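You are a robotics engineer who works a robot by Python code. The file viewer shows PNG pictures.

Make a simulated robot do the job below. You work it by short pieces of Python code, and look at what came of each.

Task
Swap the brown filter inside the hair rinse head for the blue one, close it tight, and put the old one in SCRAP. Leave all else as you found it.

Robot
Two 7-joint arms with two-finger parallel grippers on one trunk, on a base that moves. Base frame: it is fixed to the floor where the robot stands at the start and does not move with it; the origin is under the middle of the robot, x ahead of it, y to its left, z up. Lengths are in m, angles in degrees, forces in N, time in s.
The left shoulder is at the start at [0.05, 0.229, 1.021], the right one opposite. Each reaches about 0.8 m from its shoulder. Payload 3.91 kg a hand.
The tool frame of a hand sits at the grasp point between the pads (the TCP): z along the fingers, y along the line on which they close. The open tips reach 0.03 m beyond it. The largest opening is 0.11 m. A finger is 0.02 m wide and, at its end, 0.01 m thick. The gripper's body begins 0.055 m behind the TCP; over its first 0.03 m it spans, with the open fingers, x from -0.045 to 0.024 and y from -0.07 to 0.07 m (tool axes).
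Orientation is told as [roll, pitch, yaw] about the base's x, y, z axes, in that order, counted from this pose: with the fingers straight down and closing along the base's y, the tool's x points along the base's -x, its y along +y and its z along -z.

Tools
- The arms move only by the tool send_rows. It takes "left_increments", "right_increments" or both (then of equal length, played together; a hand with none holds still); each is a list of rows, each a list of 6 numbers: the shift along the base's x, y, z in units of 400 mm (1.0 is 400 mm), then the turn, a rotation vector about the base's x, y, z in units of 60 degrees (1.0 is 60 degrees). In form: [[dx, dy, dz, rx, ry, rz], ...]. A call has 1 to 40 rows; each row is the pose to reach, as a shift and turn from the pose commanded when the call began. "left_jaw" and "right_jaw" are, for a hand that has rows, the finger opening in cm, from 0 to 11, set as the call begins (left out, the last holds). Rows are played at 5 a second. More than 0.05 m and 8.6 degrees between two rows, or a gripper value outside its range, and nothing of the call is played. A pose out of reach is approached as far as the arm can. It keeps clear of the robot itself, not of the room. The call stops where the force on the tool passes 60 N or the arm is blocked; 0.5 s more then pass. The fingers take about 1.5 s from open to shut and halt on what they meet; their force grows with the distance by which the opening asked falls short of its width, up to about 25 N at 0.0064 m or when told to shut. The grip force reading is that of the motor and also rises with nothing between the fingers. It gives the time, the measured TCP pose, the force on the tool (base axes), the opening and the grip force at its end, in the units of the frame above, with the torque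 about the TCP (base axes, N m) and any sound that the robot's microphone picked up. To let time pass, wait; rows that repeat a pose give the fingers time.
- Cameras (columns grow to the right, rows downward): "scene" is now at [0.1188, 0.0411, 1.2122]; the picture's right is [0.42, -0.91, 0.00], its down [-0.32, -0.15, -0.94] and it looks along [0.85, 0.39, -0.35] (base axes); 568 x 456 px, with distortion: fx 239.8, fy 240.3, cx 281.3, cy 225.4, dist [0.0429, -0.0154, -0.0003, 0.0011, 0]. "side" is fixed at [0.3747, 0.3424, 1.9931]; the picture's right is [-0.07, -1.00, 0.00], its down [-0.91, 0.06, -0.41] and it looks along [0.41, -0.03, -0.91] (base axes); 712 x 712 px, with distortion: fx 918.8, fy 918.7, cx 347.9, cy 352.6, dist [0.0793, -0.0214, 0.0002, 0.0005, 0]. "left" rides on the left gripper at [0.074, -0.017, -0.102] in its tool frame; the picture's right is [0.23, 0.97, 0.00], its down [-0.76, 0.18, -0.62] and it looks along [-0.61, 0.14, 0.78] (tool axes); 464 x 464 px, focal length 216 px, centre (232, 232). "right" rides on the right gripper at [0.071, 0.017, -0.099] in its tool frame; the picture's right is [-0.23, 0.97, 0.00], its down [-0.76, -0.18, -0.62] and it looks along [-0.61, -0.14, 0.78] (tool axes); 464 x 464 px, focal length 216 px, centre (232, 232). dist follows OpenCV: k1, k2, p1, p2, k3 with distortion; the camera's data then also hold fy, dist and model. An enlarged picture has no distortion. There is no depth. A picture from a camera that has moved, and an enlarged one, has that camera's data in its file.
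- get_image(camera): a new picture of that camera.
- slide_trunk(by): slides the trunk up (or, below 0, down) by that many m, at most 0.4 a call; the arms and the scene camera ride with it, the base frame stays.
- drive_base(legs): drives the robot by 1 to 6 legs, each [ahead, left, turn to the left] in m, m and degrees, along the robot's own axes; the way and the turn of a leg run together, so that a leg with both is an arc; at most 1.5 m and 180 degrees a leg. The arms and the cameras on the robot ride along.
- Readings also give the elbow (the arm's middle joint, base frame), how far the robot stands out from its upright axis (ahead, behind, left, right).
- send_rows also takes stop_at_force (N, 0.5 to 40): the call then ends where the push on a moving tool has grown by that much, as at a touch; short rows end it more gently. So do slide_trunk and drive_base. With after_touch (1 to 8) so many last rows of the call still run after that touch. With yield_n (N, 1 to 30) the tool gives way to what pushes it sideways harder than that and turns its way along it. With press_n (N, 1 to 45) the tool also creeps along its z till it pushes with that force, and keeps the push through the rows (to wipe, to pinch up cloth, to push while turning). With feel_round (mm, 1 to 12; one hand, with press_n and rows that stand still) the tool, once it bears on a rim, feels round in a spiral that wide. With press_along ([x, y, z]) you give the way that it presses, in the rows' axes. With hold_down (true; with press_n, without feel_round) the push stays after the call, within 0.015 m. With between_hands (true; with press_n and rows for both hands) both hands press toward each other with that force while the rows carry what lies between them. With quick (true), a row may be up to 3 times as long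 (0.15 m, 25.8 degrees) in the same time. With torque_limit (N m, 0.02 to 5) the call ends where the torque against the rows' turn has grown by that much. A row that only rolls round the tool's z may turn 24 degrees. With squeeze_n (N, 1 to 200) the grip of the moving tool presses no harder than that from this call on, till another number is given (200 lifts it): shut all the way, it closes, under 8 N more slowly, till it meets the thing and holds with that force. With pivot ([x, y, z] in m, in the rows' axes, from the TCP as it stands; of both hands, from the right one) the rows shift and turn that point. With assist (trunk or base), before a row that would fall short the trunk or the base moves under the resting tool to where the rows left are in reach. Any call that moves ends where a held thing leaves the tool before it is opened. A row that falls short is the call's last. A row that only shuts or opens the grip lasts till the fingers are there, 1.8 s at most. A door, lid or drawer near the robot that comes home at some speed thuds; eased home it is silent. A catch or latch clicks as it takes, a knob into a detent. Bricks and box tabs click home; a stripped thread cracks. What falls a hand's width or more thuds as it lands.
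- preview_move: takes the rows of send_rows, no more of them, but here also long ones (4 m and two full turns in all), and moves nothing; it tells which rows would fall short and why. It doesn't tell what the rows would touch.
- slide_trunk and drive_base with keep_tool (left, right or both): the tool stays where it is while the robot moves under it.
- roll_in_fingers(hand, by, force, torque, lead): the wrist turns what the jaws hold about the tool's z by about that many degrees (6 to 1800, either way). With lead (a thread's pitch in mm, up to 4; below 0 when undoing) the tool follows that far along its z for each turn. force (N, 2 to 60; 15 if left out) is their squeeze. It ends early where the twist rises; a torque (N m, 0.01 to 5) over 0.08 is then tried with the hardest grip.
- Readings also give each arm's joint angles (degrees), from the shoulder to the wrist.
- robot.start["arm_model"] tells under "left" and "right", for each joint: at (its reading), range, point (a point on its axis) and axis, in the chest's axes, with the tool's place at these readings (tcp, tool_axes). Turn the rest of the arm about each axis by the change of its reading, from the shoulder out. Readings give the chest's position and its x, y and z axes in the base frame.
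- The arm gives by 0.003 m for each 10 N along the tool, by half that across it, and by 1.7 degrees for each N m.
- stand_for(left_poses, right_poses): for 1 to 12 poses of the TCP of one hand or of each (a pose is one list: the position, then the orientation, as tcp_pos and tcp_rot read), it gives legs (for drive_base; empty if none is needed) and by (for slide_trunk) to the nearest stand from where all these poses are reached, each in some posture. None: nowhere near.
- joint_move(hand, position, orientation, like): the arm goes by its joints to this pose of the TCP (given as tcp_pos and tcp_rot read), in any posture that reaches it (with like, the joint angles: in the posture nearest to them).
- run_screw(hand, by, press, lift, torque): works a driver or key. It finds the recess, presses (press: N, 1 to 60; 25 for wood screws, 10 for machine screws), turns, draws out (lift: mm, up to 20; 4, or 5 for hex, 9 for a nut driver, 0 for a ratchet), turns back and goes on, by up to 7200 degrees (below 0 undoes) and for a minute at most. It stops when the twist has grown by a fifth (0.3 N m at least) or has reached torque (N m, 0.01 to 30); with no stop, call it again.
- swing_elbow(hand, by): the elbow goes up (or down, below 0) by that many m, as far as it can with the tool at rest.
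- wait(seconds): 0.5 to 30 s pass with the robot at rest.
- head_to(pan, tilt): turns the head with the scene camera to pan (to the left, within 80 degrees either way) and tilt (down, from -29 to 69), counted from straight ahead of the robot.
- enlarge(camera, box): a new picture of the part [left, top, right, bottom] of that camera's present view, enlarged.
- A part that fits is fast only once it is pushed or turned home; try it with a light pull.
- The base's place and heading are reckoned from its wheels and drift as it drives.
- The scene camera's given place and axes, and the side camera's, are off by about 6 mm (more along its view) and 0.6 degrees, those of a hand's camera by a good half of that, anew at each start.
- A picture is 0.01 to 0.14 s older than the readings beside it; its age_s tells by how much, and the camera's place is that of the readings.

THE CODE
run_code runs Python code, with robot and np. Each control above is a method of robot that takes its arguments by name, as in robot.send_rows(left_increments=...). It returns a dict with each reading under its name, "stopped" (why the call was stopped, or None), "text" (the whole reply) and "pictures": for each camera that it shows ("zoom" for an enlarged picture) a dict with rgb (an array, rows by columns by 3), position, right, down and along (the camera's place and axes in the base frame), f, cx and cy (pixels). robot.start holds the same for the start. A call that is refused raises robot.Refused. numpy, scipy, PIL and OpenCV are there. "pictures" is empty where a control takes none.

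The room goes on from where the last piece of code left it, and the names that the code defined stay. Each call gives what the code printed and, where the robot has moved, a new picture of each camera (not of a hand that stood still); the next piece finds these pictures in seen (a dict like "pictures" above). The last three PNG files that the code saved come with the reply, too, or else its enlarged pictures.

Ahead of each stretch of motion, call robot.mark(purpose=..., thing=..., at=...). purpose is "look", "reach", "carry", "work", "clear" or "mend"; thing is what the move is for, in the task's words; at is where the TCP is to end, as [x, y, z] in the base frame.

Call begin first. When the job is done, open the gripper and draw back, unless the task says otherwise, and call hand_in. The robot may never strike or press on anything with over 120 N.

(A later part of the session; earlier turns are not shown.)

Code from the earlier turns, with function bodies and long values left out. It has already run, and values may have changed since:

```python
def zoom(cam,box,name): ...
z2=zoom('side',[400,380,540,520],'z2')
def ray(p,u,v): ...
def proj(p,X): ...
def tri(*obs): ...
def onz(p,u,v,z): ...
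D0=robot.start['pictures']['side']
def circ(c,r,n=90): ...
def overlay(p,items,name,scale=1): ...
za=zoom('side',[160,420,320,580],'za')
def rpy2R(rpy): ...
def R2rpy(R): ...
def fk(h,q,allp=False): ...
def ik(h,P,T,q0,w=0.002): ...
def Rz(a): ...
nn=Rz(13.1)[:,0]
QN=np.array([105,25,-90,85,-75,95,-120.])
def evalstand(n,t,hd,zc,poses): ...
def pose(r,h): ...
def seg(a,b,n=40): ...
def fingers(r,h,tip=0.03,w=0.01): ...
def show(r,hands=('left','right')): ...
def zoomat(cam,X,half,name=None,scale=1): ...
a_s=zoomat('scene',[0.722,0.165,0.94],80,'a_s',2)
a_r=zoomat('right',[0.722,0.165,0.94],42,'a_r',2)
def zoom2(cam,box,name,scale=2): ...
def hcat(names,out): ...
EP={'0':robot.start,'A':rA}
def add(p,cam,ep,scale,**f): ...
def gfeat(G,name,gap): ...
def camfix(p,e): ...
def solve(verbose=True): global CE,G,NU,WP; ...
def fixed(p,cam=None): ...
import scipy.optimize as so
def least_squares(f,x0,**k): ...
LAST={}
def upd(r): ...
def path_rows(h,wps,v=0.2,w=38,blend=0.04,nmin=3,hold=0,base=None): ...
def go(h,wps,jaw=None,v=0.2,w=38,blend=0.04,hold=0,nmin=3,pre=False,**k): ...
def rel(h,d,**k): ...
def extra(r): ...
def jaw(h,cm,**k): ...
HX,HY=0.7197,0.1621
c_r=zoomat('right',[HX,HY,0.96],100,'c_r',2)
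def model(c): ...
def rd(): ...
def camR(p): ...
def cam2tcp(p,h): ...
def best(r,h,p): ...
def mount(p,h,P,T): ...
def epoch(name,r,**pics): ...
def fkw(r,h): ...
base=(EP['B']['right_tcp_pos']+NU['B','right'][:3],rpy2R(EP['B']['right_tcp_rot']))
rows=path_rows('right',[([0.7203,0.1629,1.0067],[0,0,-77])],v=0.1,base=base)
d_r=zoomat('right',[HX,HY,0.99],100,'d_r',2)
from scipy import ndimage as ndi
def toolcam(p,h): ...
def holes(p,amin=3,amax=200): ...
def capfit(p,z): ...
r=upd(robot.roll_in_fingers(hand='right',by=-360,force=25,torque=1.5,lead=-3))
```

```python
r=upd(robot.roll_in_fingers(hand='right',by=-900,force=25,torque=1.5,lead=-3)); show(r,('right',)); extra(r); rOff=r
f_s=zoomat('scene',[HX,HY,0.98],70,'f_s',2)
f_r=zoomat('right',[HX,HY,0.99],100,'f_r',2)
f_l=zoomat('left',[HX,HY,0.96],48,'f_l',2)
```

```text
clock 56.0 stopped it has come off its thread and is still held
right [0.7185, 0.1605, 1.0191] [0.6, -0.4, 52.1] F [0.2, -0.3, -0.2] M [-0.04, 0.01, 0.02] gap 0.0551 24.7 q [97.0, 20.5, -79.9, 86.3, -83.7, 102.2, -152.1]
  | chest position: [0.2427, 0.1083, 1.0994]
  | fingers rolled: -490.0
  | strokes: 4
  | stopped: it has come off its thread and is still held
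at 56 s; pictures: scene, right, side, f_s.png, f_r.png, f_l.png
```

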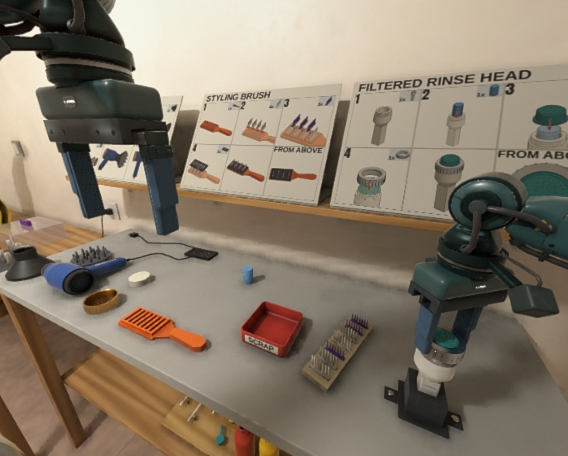

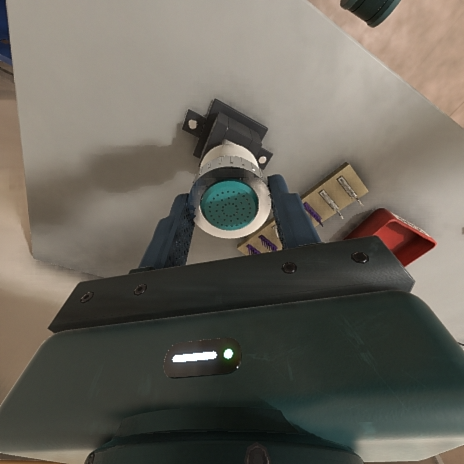

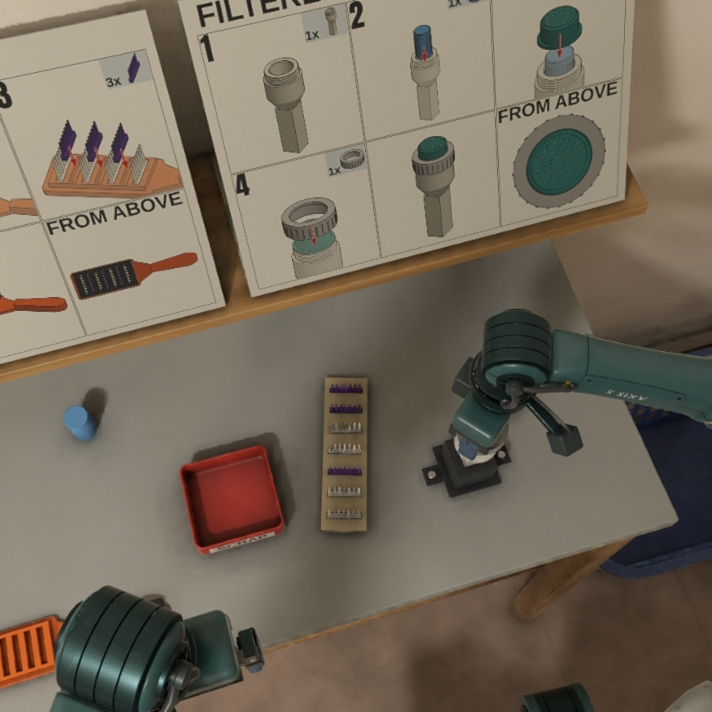

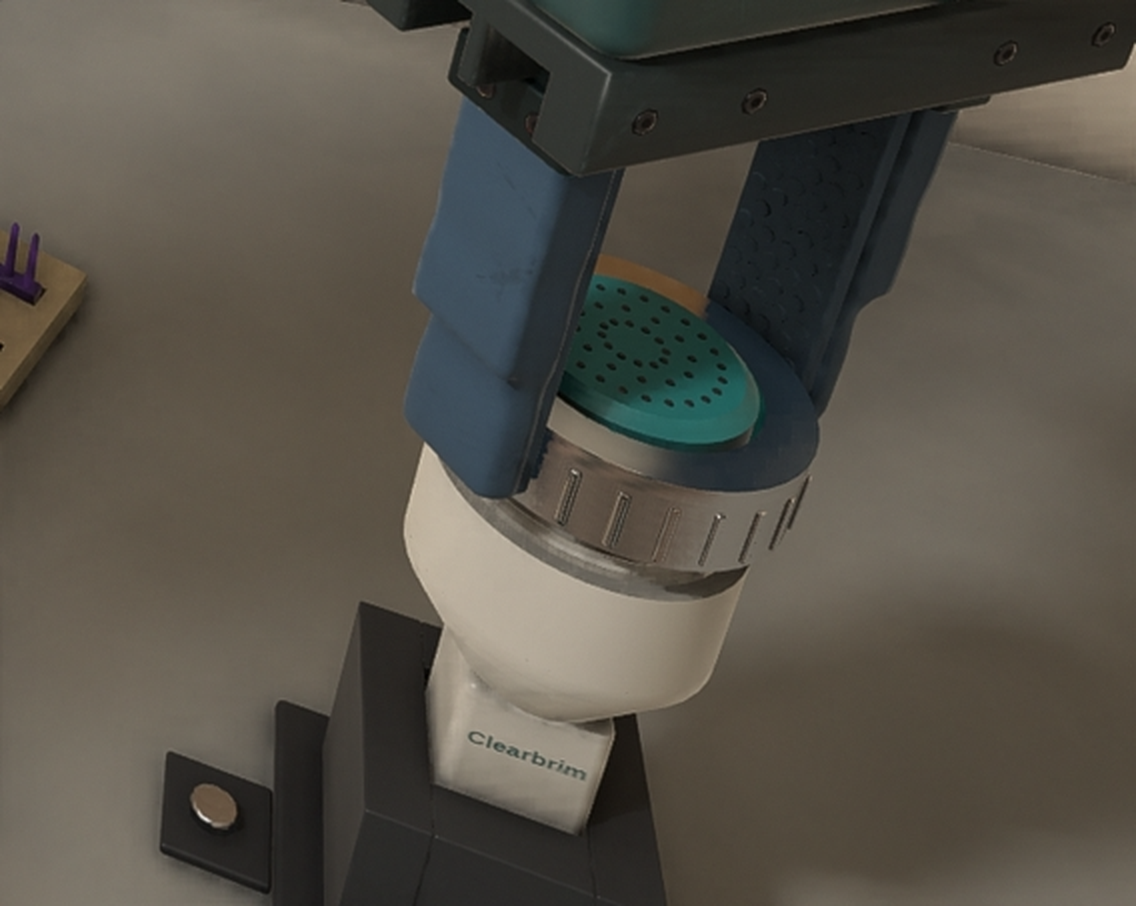

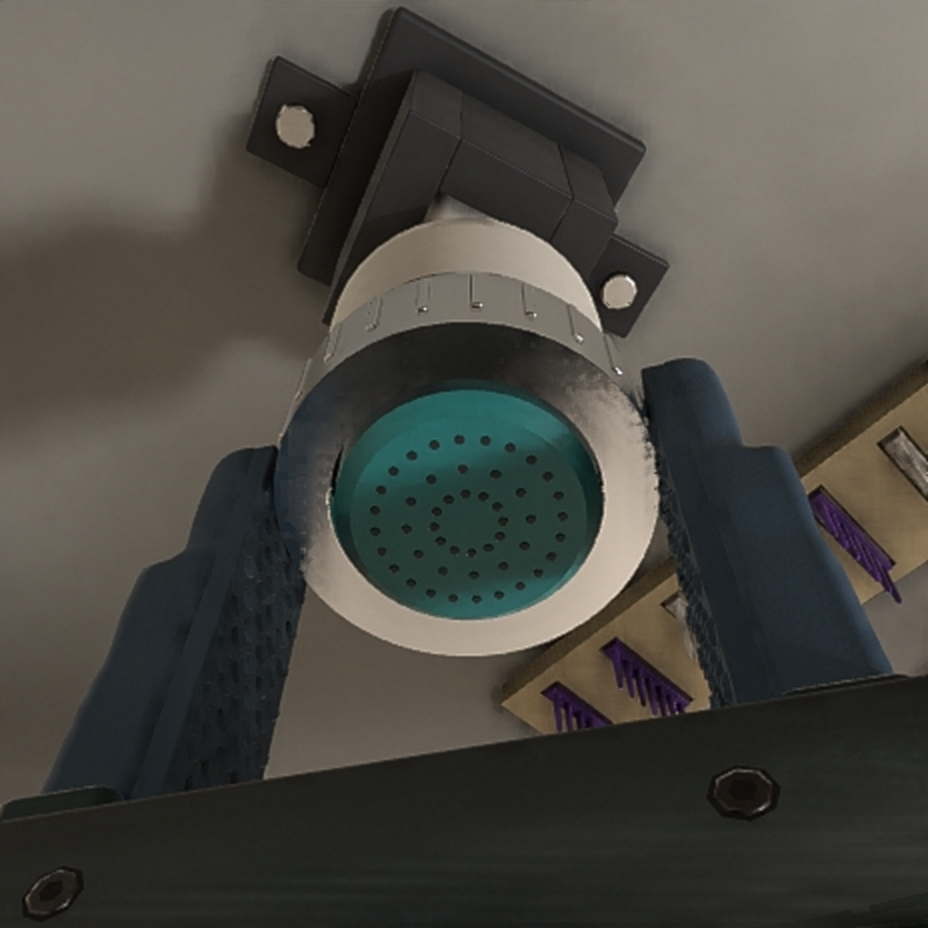

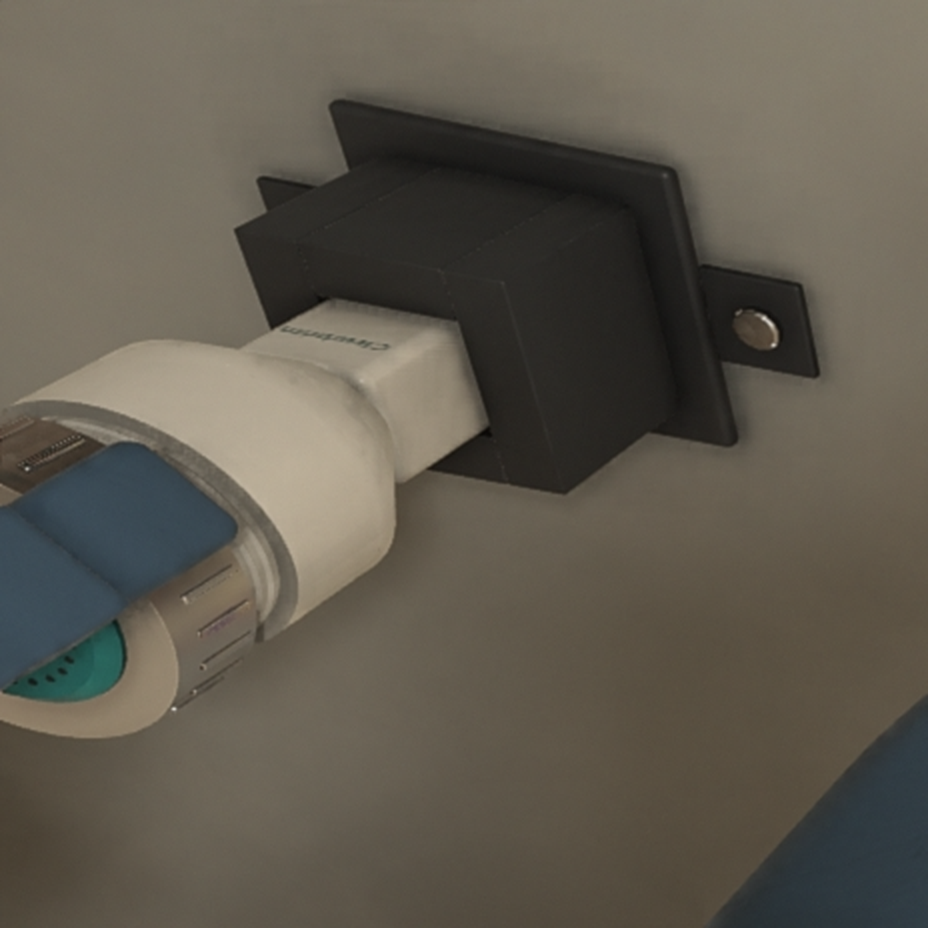

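```python
print('cap in tool',capfit(toolcam(f_r,'right'),0.013))
P,T=pose(LAST,'right')
robot.mark(purpose='carry',thing='ring of the hair rinse head',at=[0.70,-0.09,1.07])
r=go('right',[(P+[0,0,0.05],None),([0.70,-0.09,1.07],[0.6,-0.4,20])],v=0.14,blend=0.02)
D=fixed(D0,'side')
print('rack',[onz(D,*uv,0.86) for uv in [(325,376),(369,376),(367,528),(321,528)]])
print('edge',[onz(D,*uv,0.85)@nn for uv in [(677,520),(75,712)]])
print('shelf',[onz(D,*uv,1.13)@nn for uv in [(647,203),(0,372)]])
zA=fixed(za,'side'); tcs=[onz(zA,*a,0.885) for a in [(168,566),(540,474),(462,120),(96,208)]]; TRAY=np.mean(tcs,0); print(tcs,TRAY)
C=np.array(LAST['chest axes']).T; B=np.array(LAST['chest position'])
def ikw(h,P,rpy,q0=QN): return ik(h,C.T@(np.array(P)-B),C.T@rpy2R(rpy),q0)
print(ikw('left',[0.7203,0.163,1.07],[0,0,-40]))
g_s=zoomat('scene',[HX,HY,0.98],48,'g_s',2)
```

```text
cap in tool (array([-0.0002,  0.0001]), np.float64(0.013537945170906387), 24, np.float64(5.971377939346374e-05))
clock 57.3 stopped stopped in row 5 (right hand): the held thing left the tool; the commanded pose is now the measured one
right [0.7176, 0.1245, 1.0695] [0.7, -0.3, 47.6] F [1.0, 1.0, 0.1] M [0.0, 0.01, 0.02] gap 0.0161 0.1 q [106.3, 26.2, -83.8, 88.3, -74.9, 103.0, -150.0]
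  | right joints allow a turn about the tool's z of: [350.0, -20.0]
  | chest position: [0.2413, 0.108, 1.101]
  | stopped in row 5 (right hand): the held thing left the tool; the commanded pose is now the measured one
rack [array([0.8524, 0.3363, 0.86  ]), array([0.8486, 0.278 , 0.86  ]), array([0.6461, 0.2958, 0.86  ]), array([0.6497, 0.3524, 0.86  ])]
edge [np.float64(0.5990755697704915), np.float64(0.5960002010017466)]
shelf [np.float64(0.8906482761679552), np.float64(0.8934220109258033)]
[array([0.6303, 0.5001, 0.885 ]), array([0.6488, 0.3997, 0.885 ]), array([0.7508, 0.4179, 0.885 ]), array([0.7317, 0.5203, 0.885 ])] [0.6904 0.4595 0.885 ]
(array([ 109.2824,   -0.0629,  -88.3121,   64.3474,  -73.1582,   99.668 ,
       -166.7454]), np.float64(6.040285165893419e-06), np.float64(0.0026292625148271703))
at 58 s; pictures: scene, right, side, g_s.png
```

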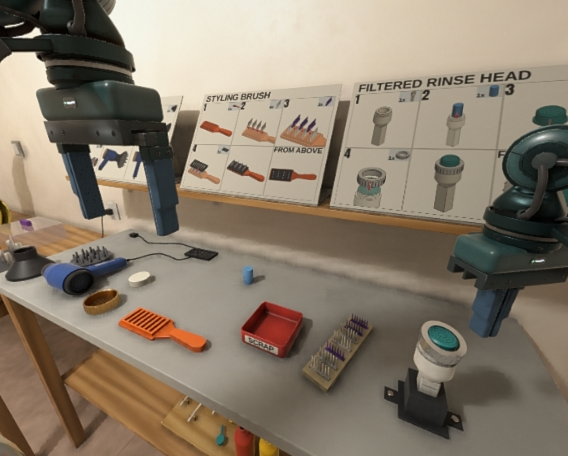

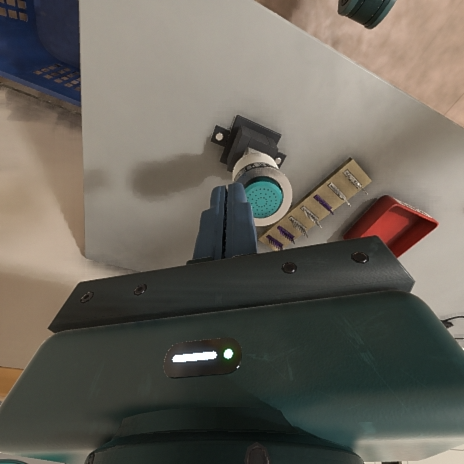

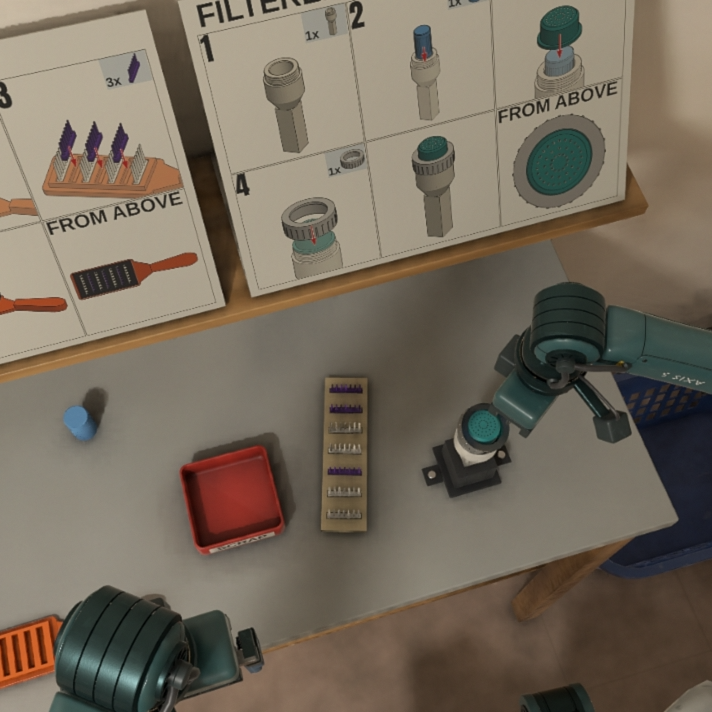

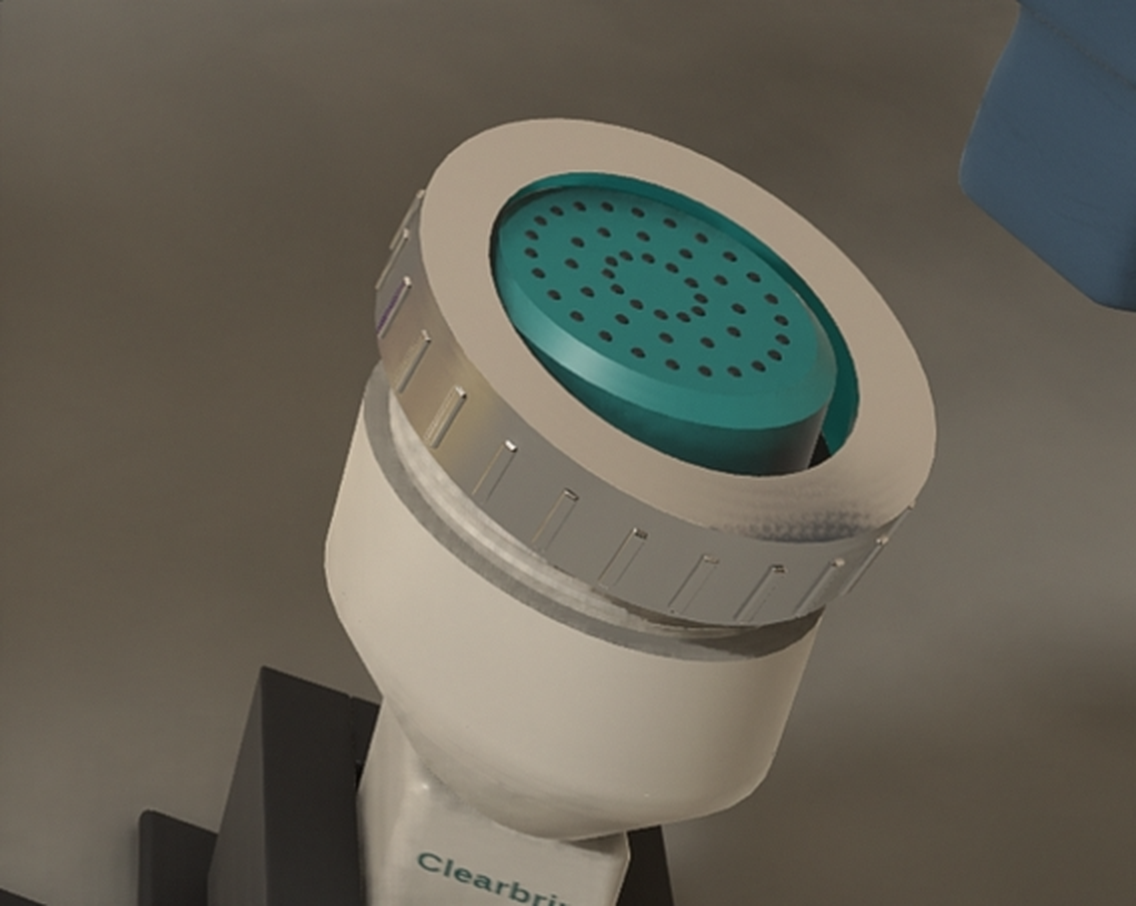

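```python
print(r['text']); rG=r
g_r=zoomat('right',[HX,HY,0.99],55,'g_r',2)
g_l=zoomat('left',[HX,HY,0.98],40,'g_l',2)
g_d=zoomat('side',[HX,HY,0.98],60,'g_d',1.5)
```

```text
clock: 57.3
left_tcp_pos: [0.4526, 0.4692, 1.2165]
left_tcp_rot: [0.0, 0.0, 12.8]
left_force: [-0.7, 0.7, -0.4]
left_moment: [0.0, 0.02, 0.01]
left_finger_gap: 0.1101
left_gripper_force: 0.0
left_joint angles: [3.2, 127.9, 36.4, 107.4, -39.1, 107.7, -142.2]
left_elbow: [0.1919, 0.5762, 1.3016]
right_tcp_pos: [0.7176, 0.1245, 1.0695]
right_tcp_rot: [0.7, -0.3, 47.6]
right_force: [1.0, 1.0, 0.1]
right_moment: [0.0, 0.01, 0.02]
right_finger_gap: 0.0161
right_gripper_force: 0.1
right_joint angles: [106.3, 26.2, -83.8, 88.3, -74.9, 103.0, -150.0]
right_elbow: [0.6362, -0.1592, 1.1834]
right joints allow a turn about the tool's z of: [350.0, -20.0]
trunk travel left (down, up): [-0.321, 0.182]
robot x, y, heading: [0.2394, 0.1087, 12.7]
stands out: [0.518, 0.295, 0.541, 0.411]
chest position: [0.2413, 0.108, 1.101]
chest axes: [[0.9748, 0.2229, -0.0001], [-0.2229, 0.9748, -0.0003], [0.0, 0.0003, 1.0]]
head pan, tilt: [24.6, 20.7]
stopped in row 5 (right hand): the held thing left the tool; the commanded pose is now the measured one
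at 58 s; pictures: g_r.png, g_l.png, g_d.png
```

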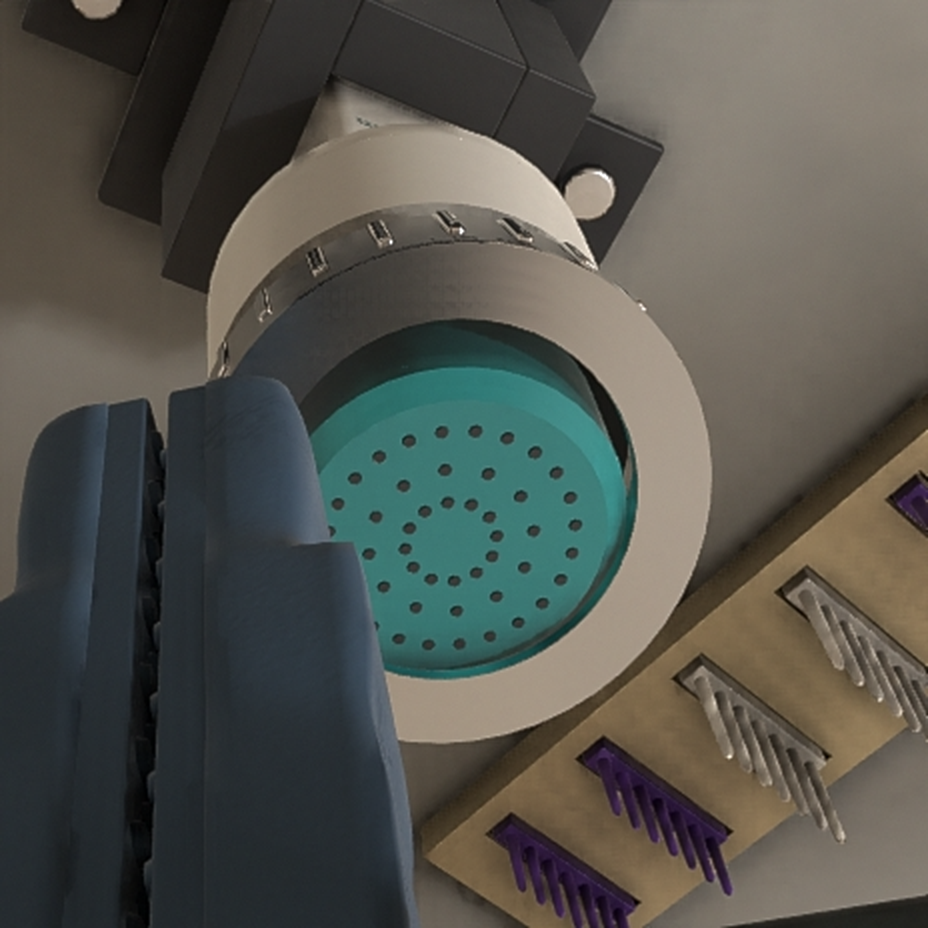

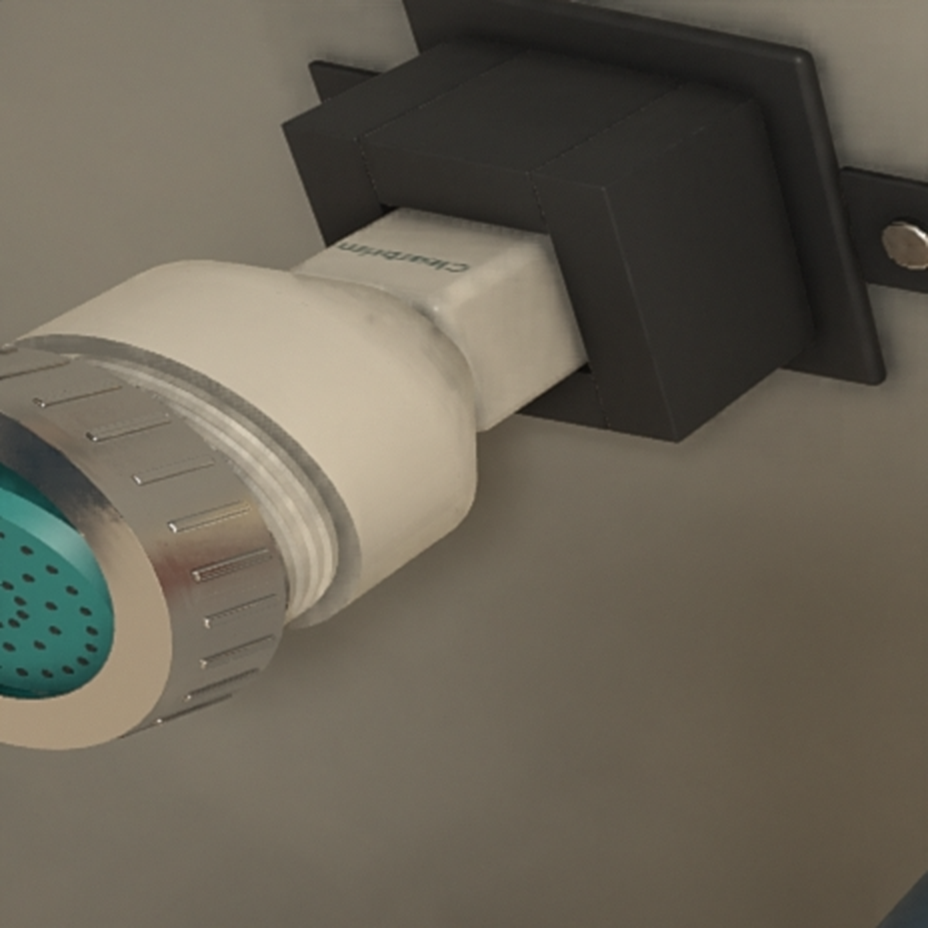

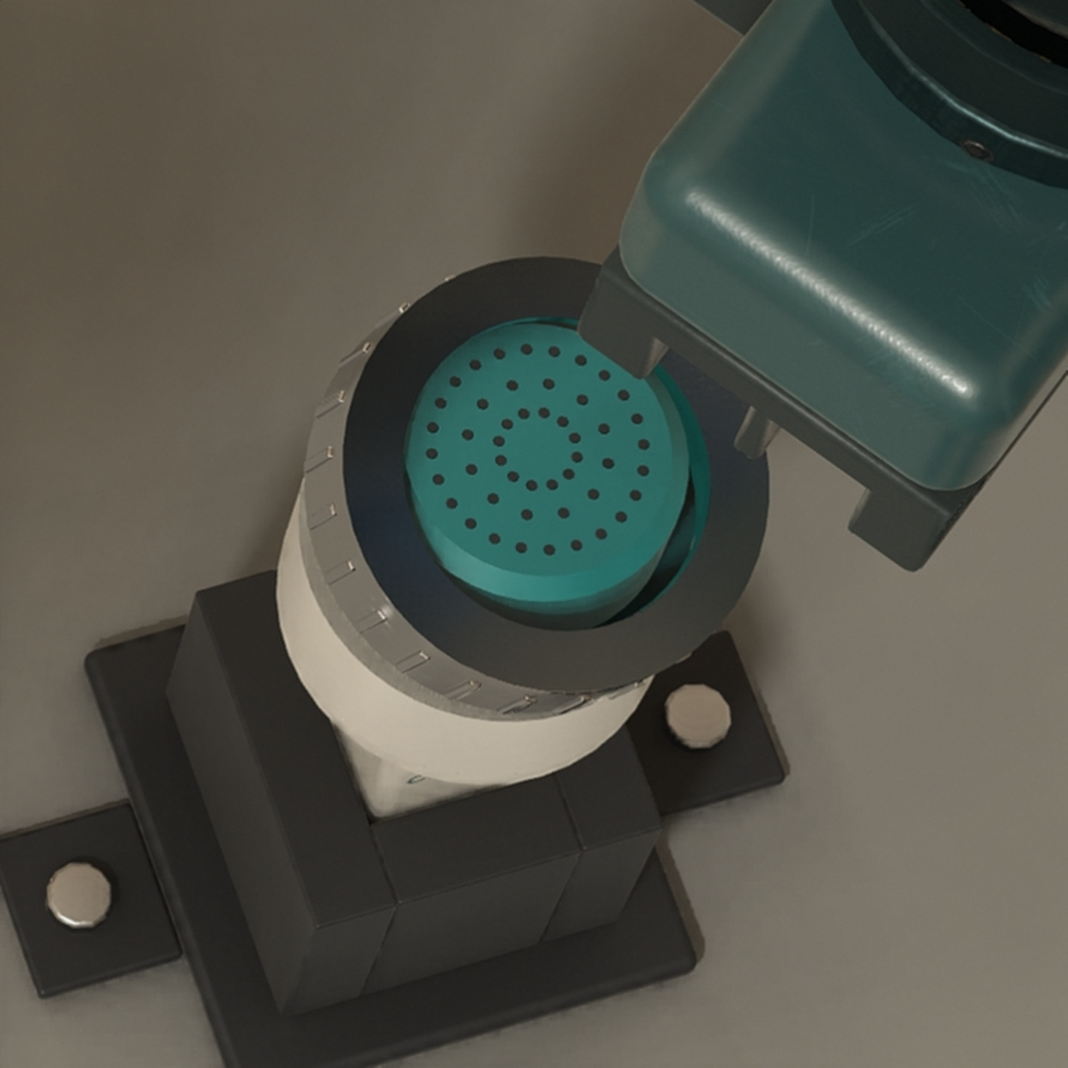

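```python
epoch('G',rG,right=[g_r],left=[g_l])
add(g_r,'right','G',2,capG=(451,542),boltL=(590,194),blkL=(595,99))
add(g_s,'scene','G',2,capG=(655,286),blkLB=(263,666))
add(g_d,'side','G',1.5,capG=(538,449),boltL=(79,894),boltR=(699,715),blkL=(316,925),blkR=(661,826),blkLB=(196,592))
add(g_l,'left','G',2,boltL=(906,245),blkL=(605,188),blkR=(281,125),blkLB=(678,443))
solve()
def fitcircles(data,c0,verbose=True):
    """data: (pic, scale, radius, dz, pts). returns centre, normal"""
    def f(x):
        n=np.array([x[3],x[4],1.]); n/=np.linalg.norm(n); out=[]
        for p,s,rad,dz,pts in data:
            c=x[:3]+n*dz
            for u,v in pts:
                o,d=ray(p,(u+.5)/s-.5,(v+.5)/s-.5); X=o+d*((c-o)@n)/(d@n); out.append((np.linalg.norm(X-c)-rad)*1000)
        return out
    s=so.least_squares(f,np.r_[c0,0,0],x_scale=[.001]*3+[.02]*2); n=np.array([s.x[3],s.x[4],1.]); n/=np.linalg.norm(n)
    if verbose: print('c',s.x[:3],'n',n,'tilt',np.degrees(np.arccos(n[2])),'toward',np.degrees(np.arctan2(n[1],n[0])),'rms mm',np.std(s.fun),'mean',np.mean(s.fun))
    return s.x[:3],n
def fx(p,ep):
    q=fixed(p)
    if (ep,p['cam']) in NU: q['position']=q['position']+NU[ep,p['cam']][:3]
    return q
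S,Rr,Dd,Ll=[fx(p,'G') for p in (g_s,g_r,g_d,g_l)]
data=[(S,2,.0278,0,[(560,119),(470,140),(428,190),(421,235),(440,310),(500,402),(600,482),(700,526),(800,543),(880,528),(925,480),(935,420),(900,325),(800,215),(680,146)]),
(S,2,.02,0,[(580,172),(510,197),(490,250),(520,332),(600,412),(700,464),(770,476),(840,446),(859,395),(830,315),(760,243),(670,191)]),
(Rr,2,.0278,0,[(470,241),(350,259),(270,318),(600,273),(680,360),(712,470),(690,585),(620,676),(530,729),(440,743)]),
(Rr,2,.02,0,[(460,319),(360,352),(560,346),(620,410),(637,490),(610,582),(540,652),(430,679)]),
(Dd,1.5,.0278,0,[(545,257),(450,281),(380,345),(344,450),(370,565),(440,645),(550,691),(660,671),(740,595),(769,490)]),
(Ll,2,.0278,0,[(50,445),(120,512),(172,630),(150,710),(60,750)])]
rc,rn=fitcircles(data,[HX,HY,1.003])
def circ3(c,n,r,k=120):
    a=np.cross(n,[0,1,0]); a/=np.linalg.norm(a); b=np.cross(n,a); t=np.linspace(0,2*np.pi,k)[:,None]; return c+r*(np.cos(t)*a+np.sin(t)*b)
up=np.array([0,0,1.]); cg=WP['capG']
it=[(circ3(rc,rn,.0278),'red'),(circ3(rc,rn,.02),'red'),(circ3(rc-rn*.017,rn,.0278),'red'),(circ3(np.r_[cg[:2],0.974],up,.026),'blue'),(circ3(np.r_[cg[:2],0.974],up,.023),'blue')]
overlay(S,it,'o1',2); overlay(Ll,it,'o2',2)
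```

```text
G right [0.7176, 0.1245, 1.0695] [0.7173 0.1236 1.0704]
G left [0.4526, 0.4692, 1.2165] [0.4524 0.4656 1.218 ]
scene [1.0017 7.0369 9.3647] [ 0.1385 -0.0155 -0.2629]
side [2.369  1.552  9.4068] [-0.059   0.091  -0.1551]
left [-1.615  -0.9546 -6.7552] [0.1842 0.1873 0.3279]
right [  0.7015   1.5822 -11.1424] [-0.2948  0.1703 -0.4422]
G [ 0.0232 -0.0635  0.0251  0.0457  0.0303  0.0098  0.0007] [0.0002 0.0019 0.0001 0.0001 0.0019 0.0001 0.0001] odo [-0.0008 -0.0009  0.0019]
blkL [0.6906 0.1819 0.9002] [0.0004 0.0003 0.002 ]
blkLB [0.7396 0.1929 0.9004] [0.0004 0.0003 0.002 ]
blkR [0.7017 0.1328 0.9006] [0.0004 0.0004 0.002 ]
blue [0.8009 0.6492 0.9009] [0.001  0.0013 0.0023]
boltL [0.7101 0.2086 0.8567] [0.0004 0.0003 0.0021]
boltR [0.731  0.1169 0.8567] [0.0005 0.0004 0.0021]
cap [0.7206 0.1629 1.0066] [0.0004 0.0003 0.002 ]
capG [0.7201 0.1621 1.0067] [0.0004 0.0003 0.002 ]
rms 0.5778060085728617 [('right', 'A', 'gr_pf', array([-0.2, -2. ]))]
{('0', 'left'): array([ 0.1, -0.2, -0.1]), ('0', 'right'): array([-0. ,  0.2, -0. ]), ('0', 'scene'): array([-0.1,  0. ,  0.1]), ('A', 'left'): array([ 0.2,  0.4, -0. ]), ('A', 'right'): array([ 0.5, -0.1,  0.2]), ('A', 'scene'): array([ 0. , -0. , -0.1]), ('B', 'right'): array([-0.1, -0.4,  0.1]), ('B', 'scene'): array([ 0.1, -0. , -0. ]), ('G', 'left'): array([0. , 0.2, 0. ]), ('G', 'right'): array([-0.7, -0.1, -0.1]), ('G', 'scene'): array([ 0. ,  0.1, -0.1])}
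c [0.7171 0.1599 1.0055] n [-0.1916 -0.1434  0.971 ] tilt 13.84293317491008 toward -143.18847631626514 rms mm 0.2676138736225702 mean 0.020709398886653924
at 58 s; pictures: o1.png, o2.png
```

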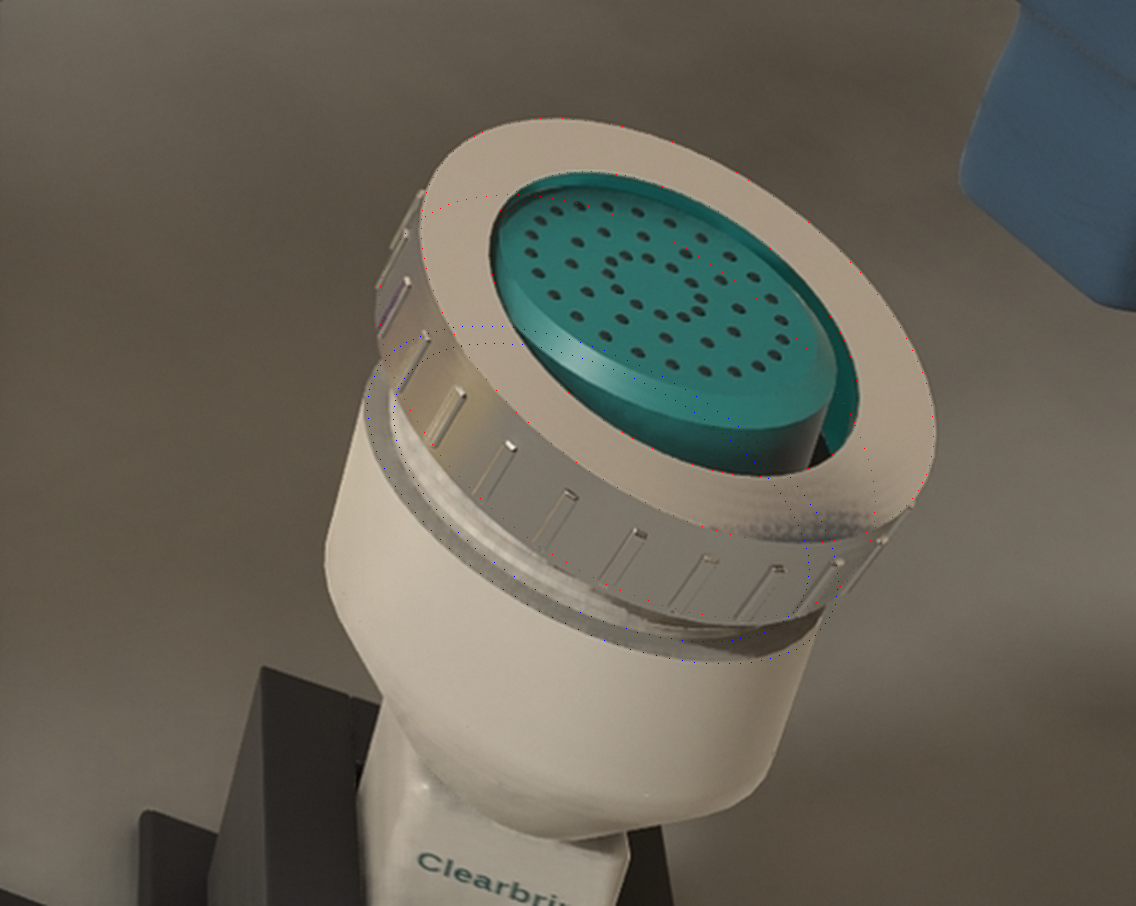

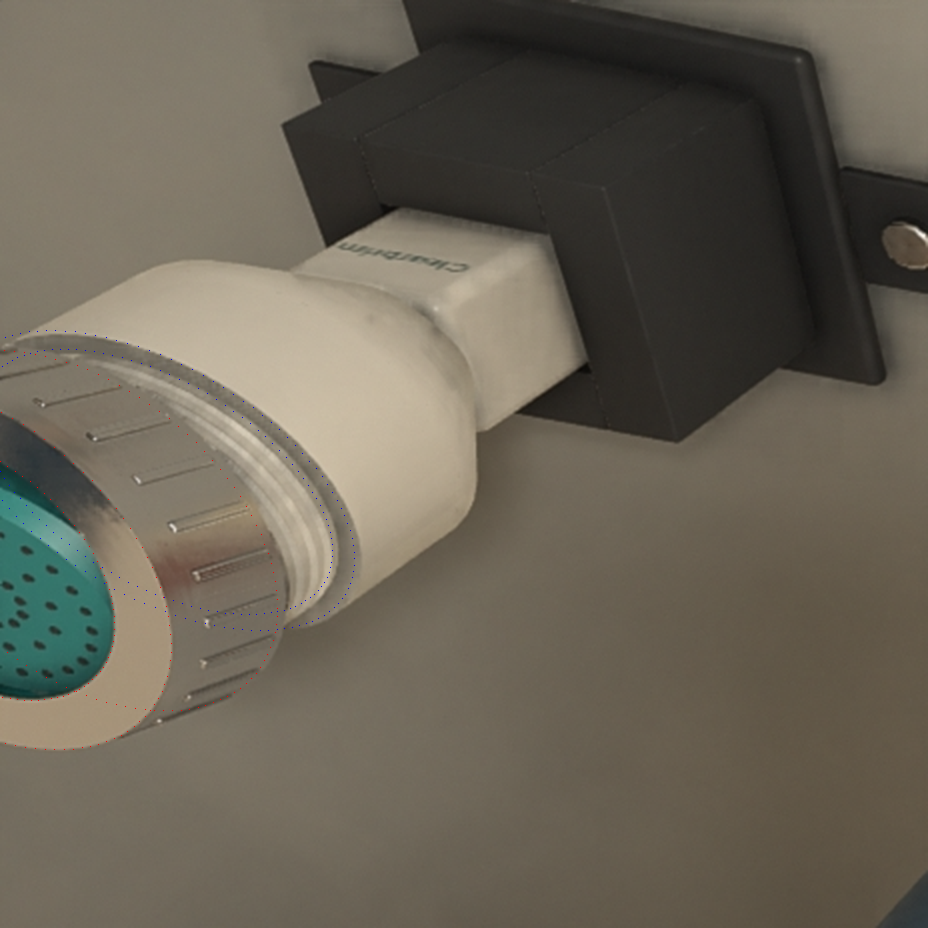

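```python
ori=[0,-13.8,36.8]; tgt=rc+rn*0.0103
robot.mark(purpose='mend',thing='ring of the hair rinse head',at=list(map(float,tgt)))
r=go('right',[(rc+rn*0.062,ori),(tgt,None)],jaw=7.0,v=0.06,w=22,blend=0.012); rH=r
h_r=zoomat('right',rc,80,None); h_s=zoomat('scene',rc,60,None)
def ringtool(c,n=np.array([0,0,-1.])): return [(circ3(np.array(c),n,.0278),'red'),(circ3(np.array(c),n,.0202),'red'),(circ3(np.array(c)-n*.017,n,.0278),'red')]
overlay(toolcam(h_r,'right'),ringtool([0,0,0.0103]),'o1',2)
overlay(fixed(h_s),it,'o2',2)
```

```text
clock 60.1 stopped None
right [0.7126, 0.1586, 1.0148] [-0.3, -13.7, 37.1] F [0.0, 0.0, -0.6] M [0.03, -0.04, 0.0] gap 0.0693 0.1 q [101.7, 27.6, -86.5, 100.6, -88.7, 88.1, -130.6]
  | right joints allow a turn about the tool's z of: [300.0, -40.0]
  | chest position: [0.2413, 0.1078, 1.101]
at 60 s; pictures: scene, right, side, o1.png, o2.png
```

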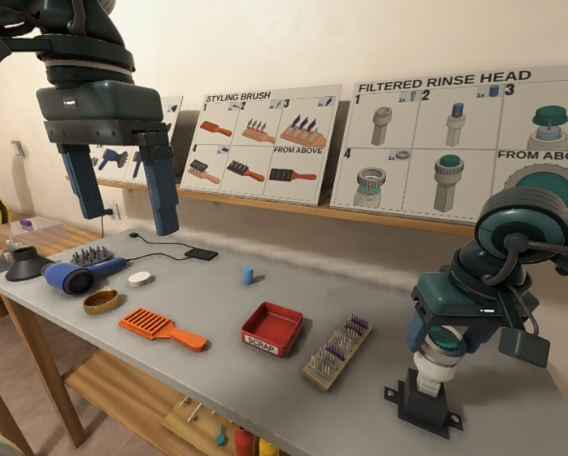

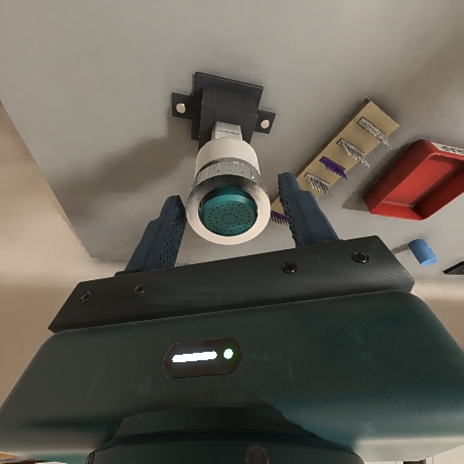

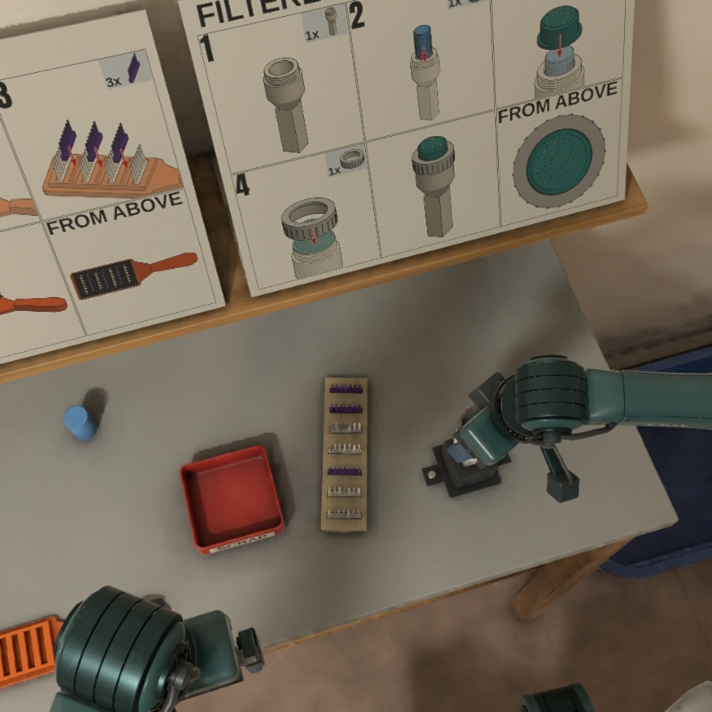

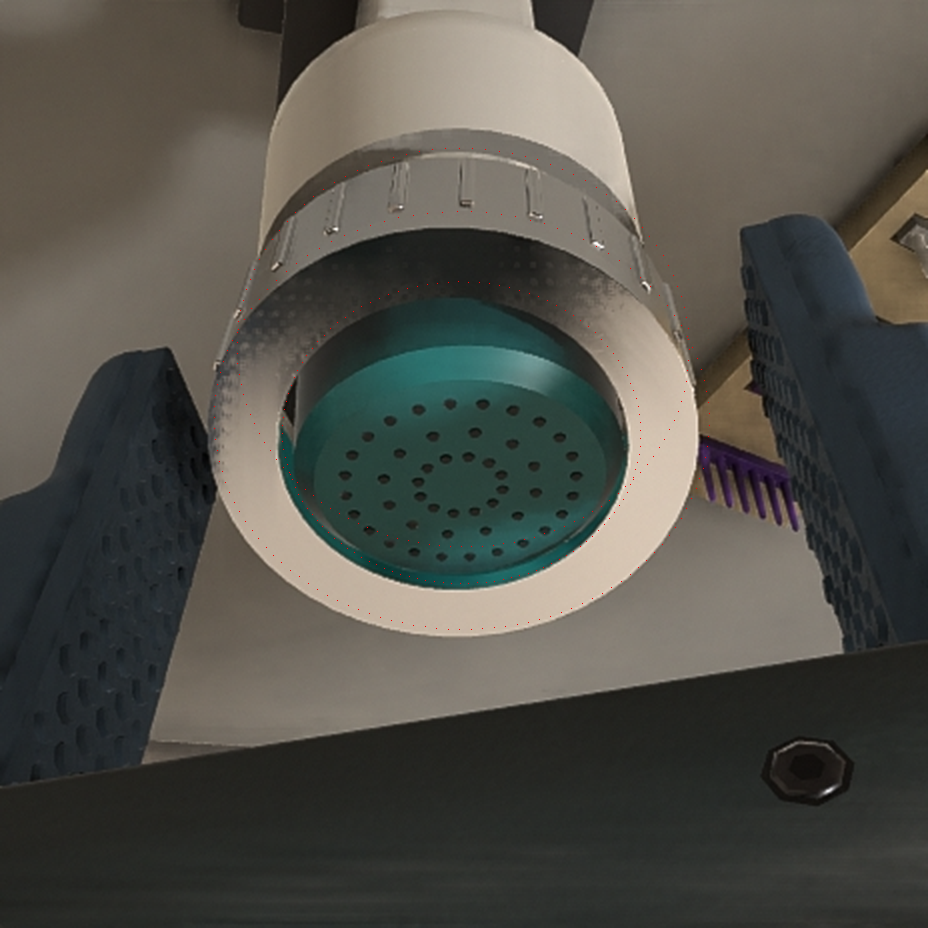

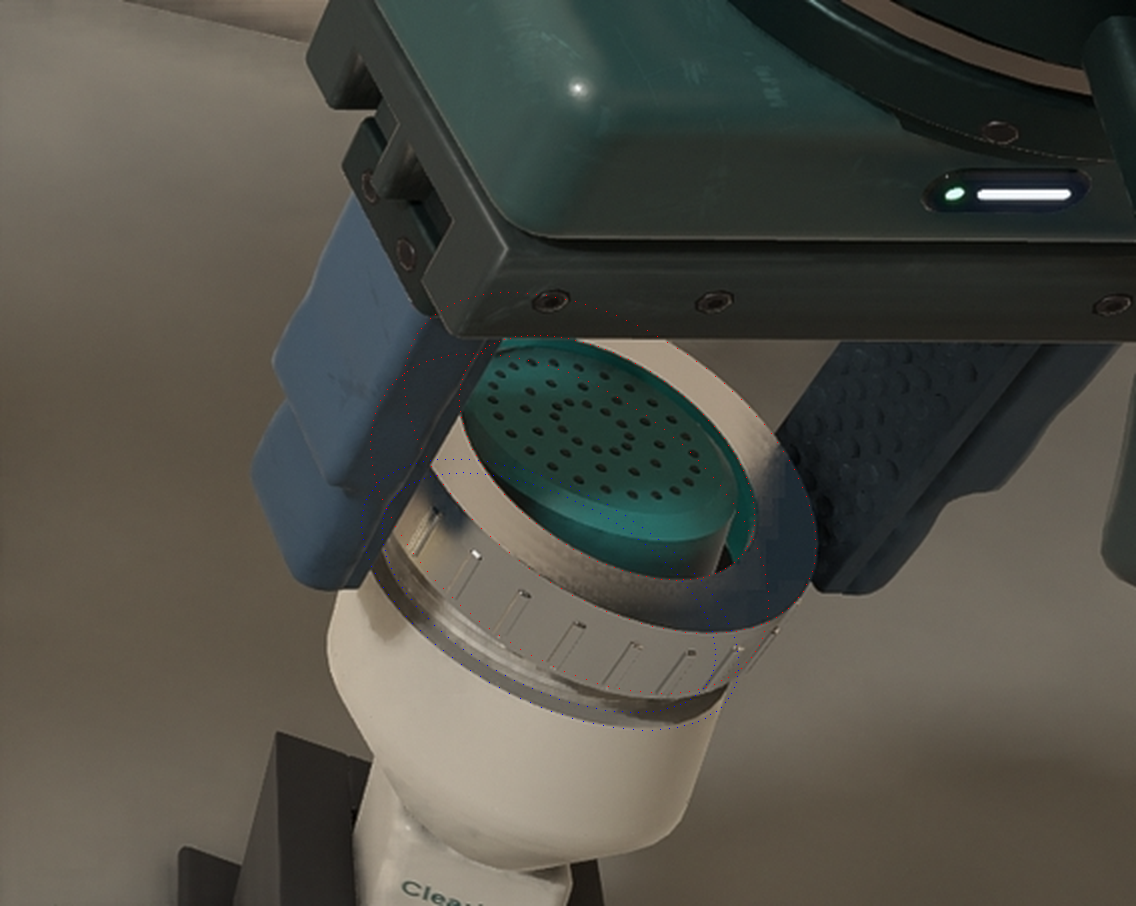

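```python
r=rel('right',[0.0021,0.0001,0.0005],nmin=1,v=10,jaw=6.2)
r=jaw('right',0,squeeze_n=200)
r=rel('right',[-0.0008,-0.0006,0.012],v=0.012,stop_at_force=6)
i_s=zoomat('scene',[HX,HY,0.98],70,'i_s',2)
i_r=zoomat('right',[HX,HY,1.01],90,'i_r',2)
```

```text
clock 61.2 stopped None
right [0.7158, 0.157, 1.015] [-0.2, -13.7, 37.1] F [0.2, -0.1, 0.0] M [0.01, 0.0, 0.0] gap 0.0626 0.2 q [101.6, 27.7, -86.5, 100.1, -88.7, 88.1, -131.2]
  | right joints allow a turn about the tool's z of: [300.0, -40.0]
  | chest position: [0.2413, 0.1078, 1.101]
clock 62.1 stopped None
right [0.7153, 0.1577, 1.0153] [-0.3, -13.7, 37.0] F [-0.1, 0.1, 0.7] M [0.02, -0.02, -0.02] gap 0.0547 23.9 q [101.7, 27.7, -86.4, 100.0, -88.7, 88.1, -131.2]
  | left_mean force: [0.13, -0.07, -0.24]
  | right_mean force: [0.01, 0.09, 0.06]
  | right joints allow a turn about the tool's z of: [300.0, -40.0]
  | chest position: [0.2413, 0.1078, 1.101]
clock 64.0 stopped None
right [0.7151, 0.1565, 1.0276] [-0.3, -13.7, 37.0] F [1.3, 0.3, 0.4] M [0.02, -0.02, -0.03] gap 0.0547 24.9 q [102.7, 27.5, -85.6, 99.4, -87.5, 89.3, -131.5]
  | right joints allow a turn about the tool's z of: [300.0, -40.0]
  | chest position: [0.2413, 0.1078, 1.101]
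at 64 s; pictures: scene, right, side, i_s.png, i_r.png
```

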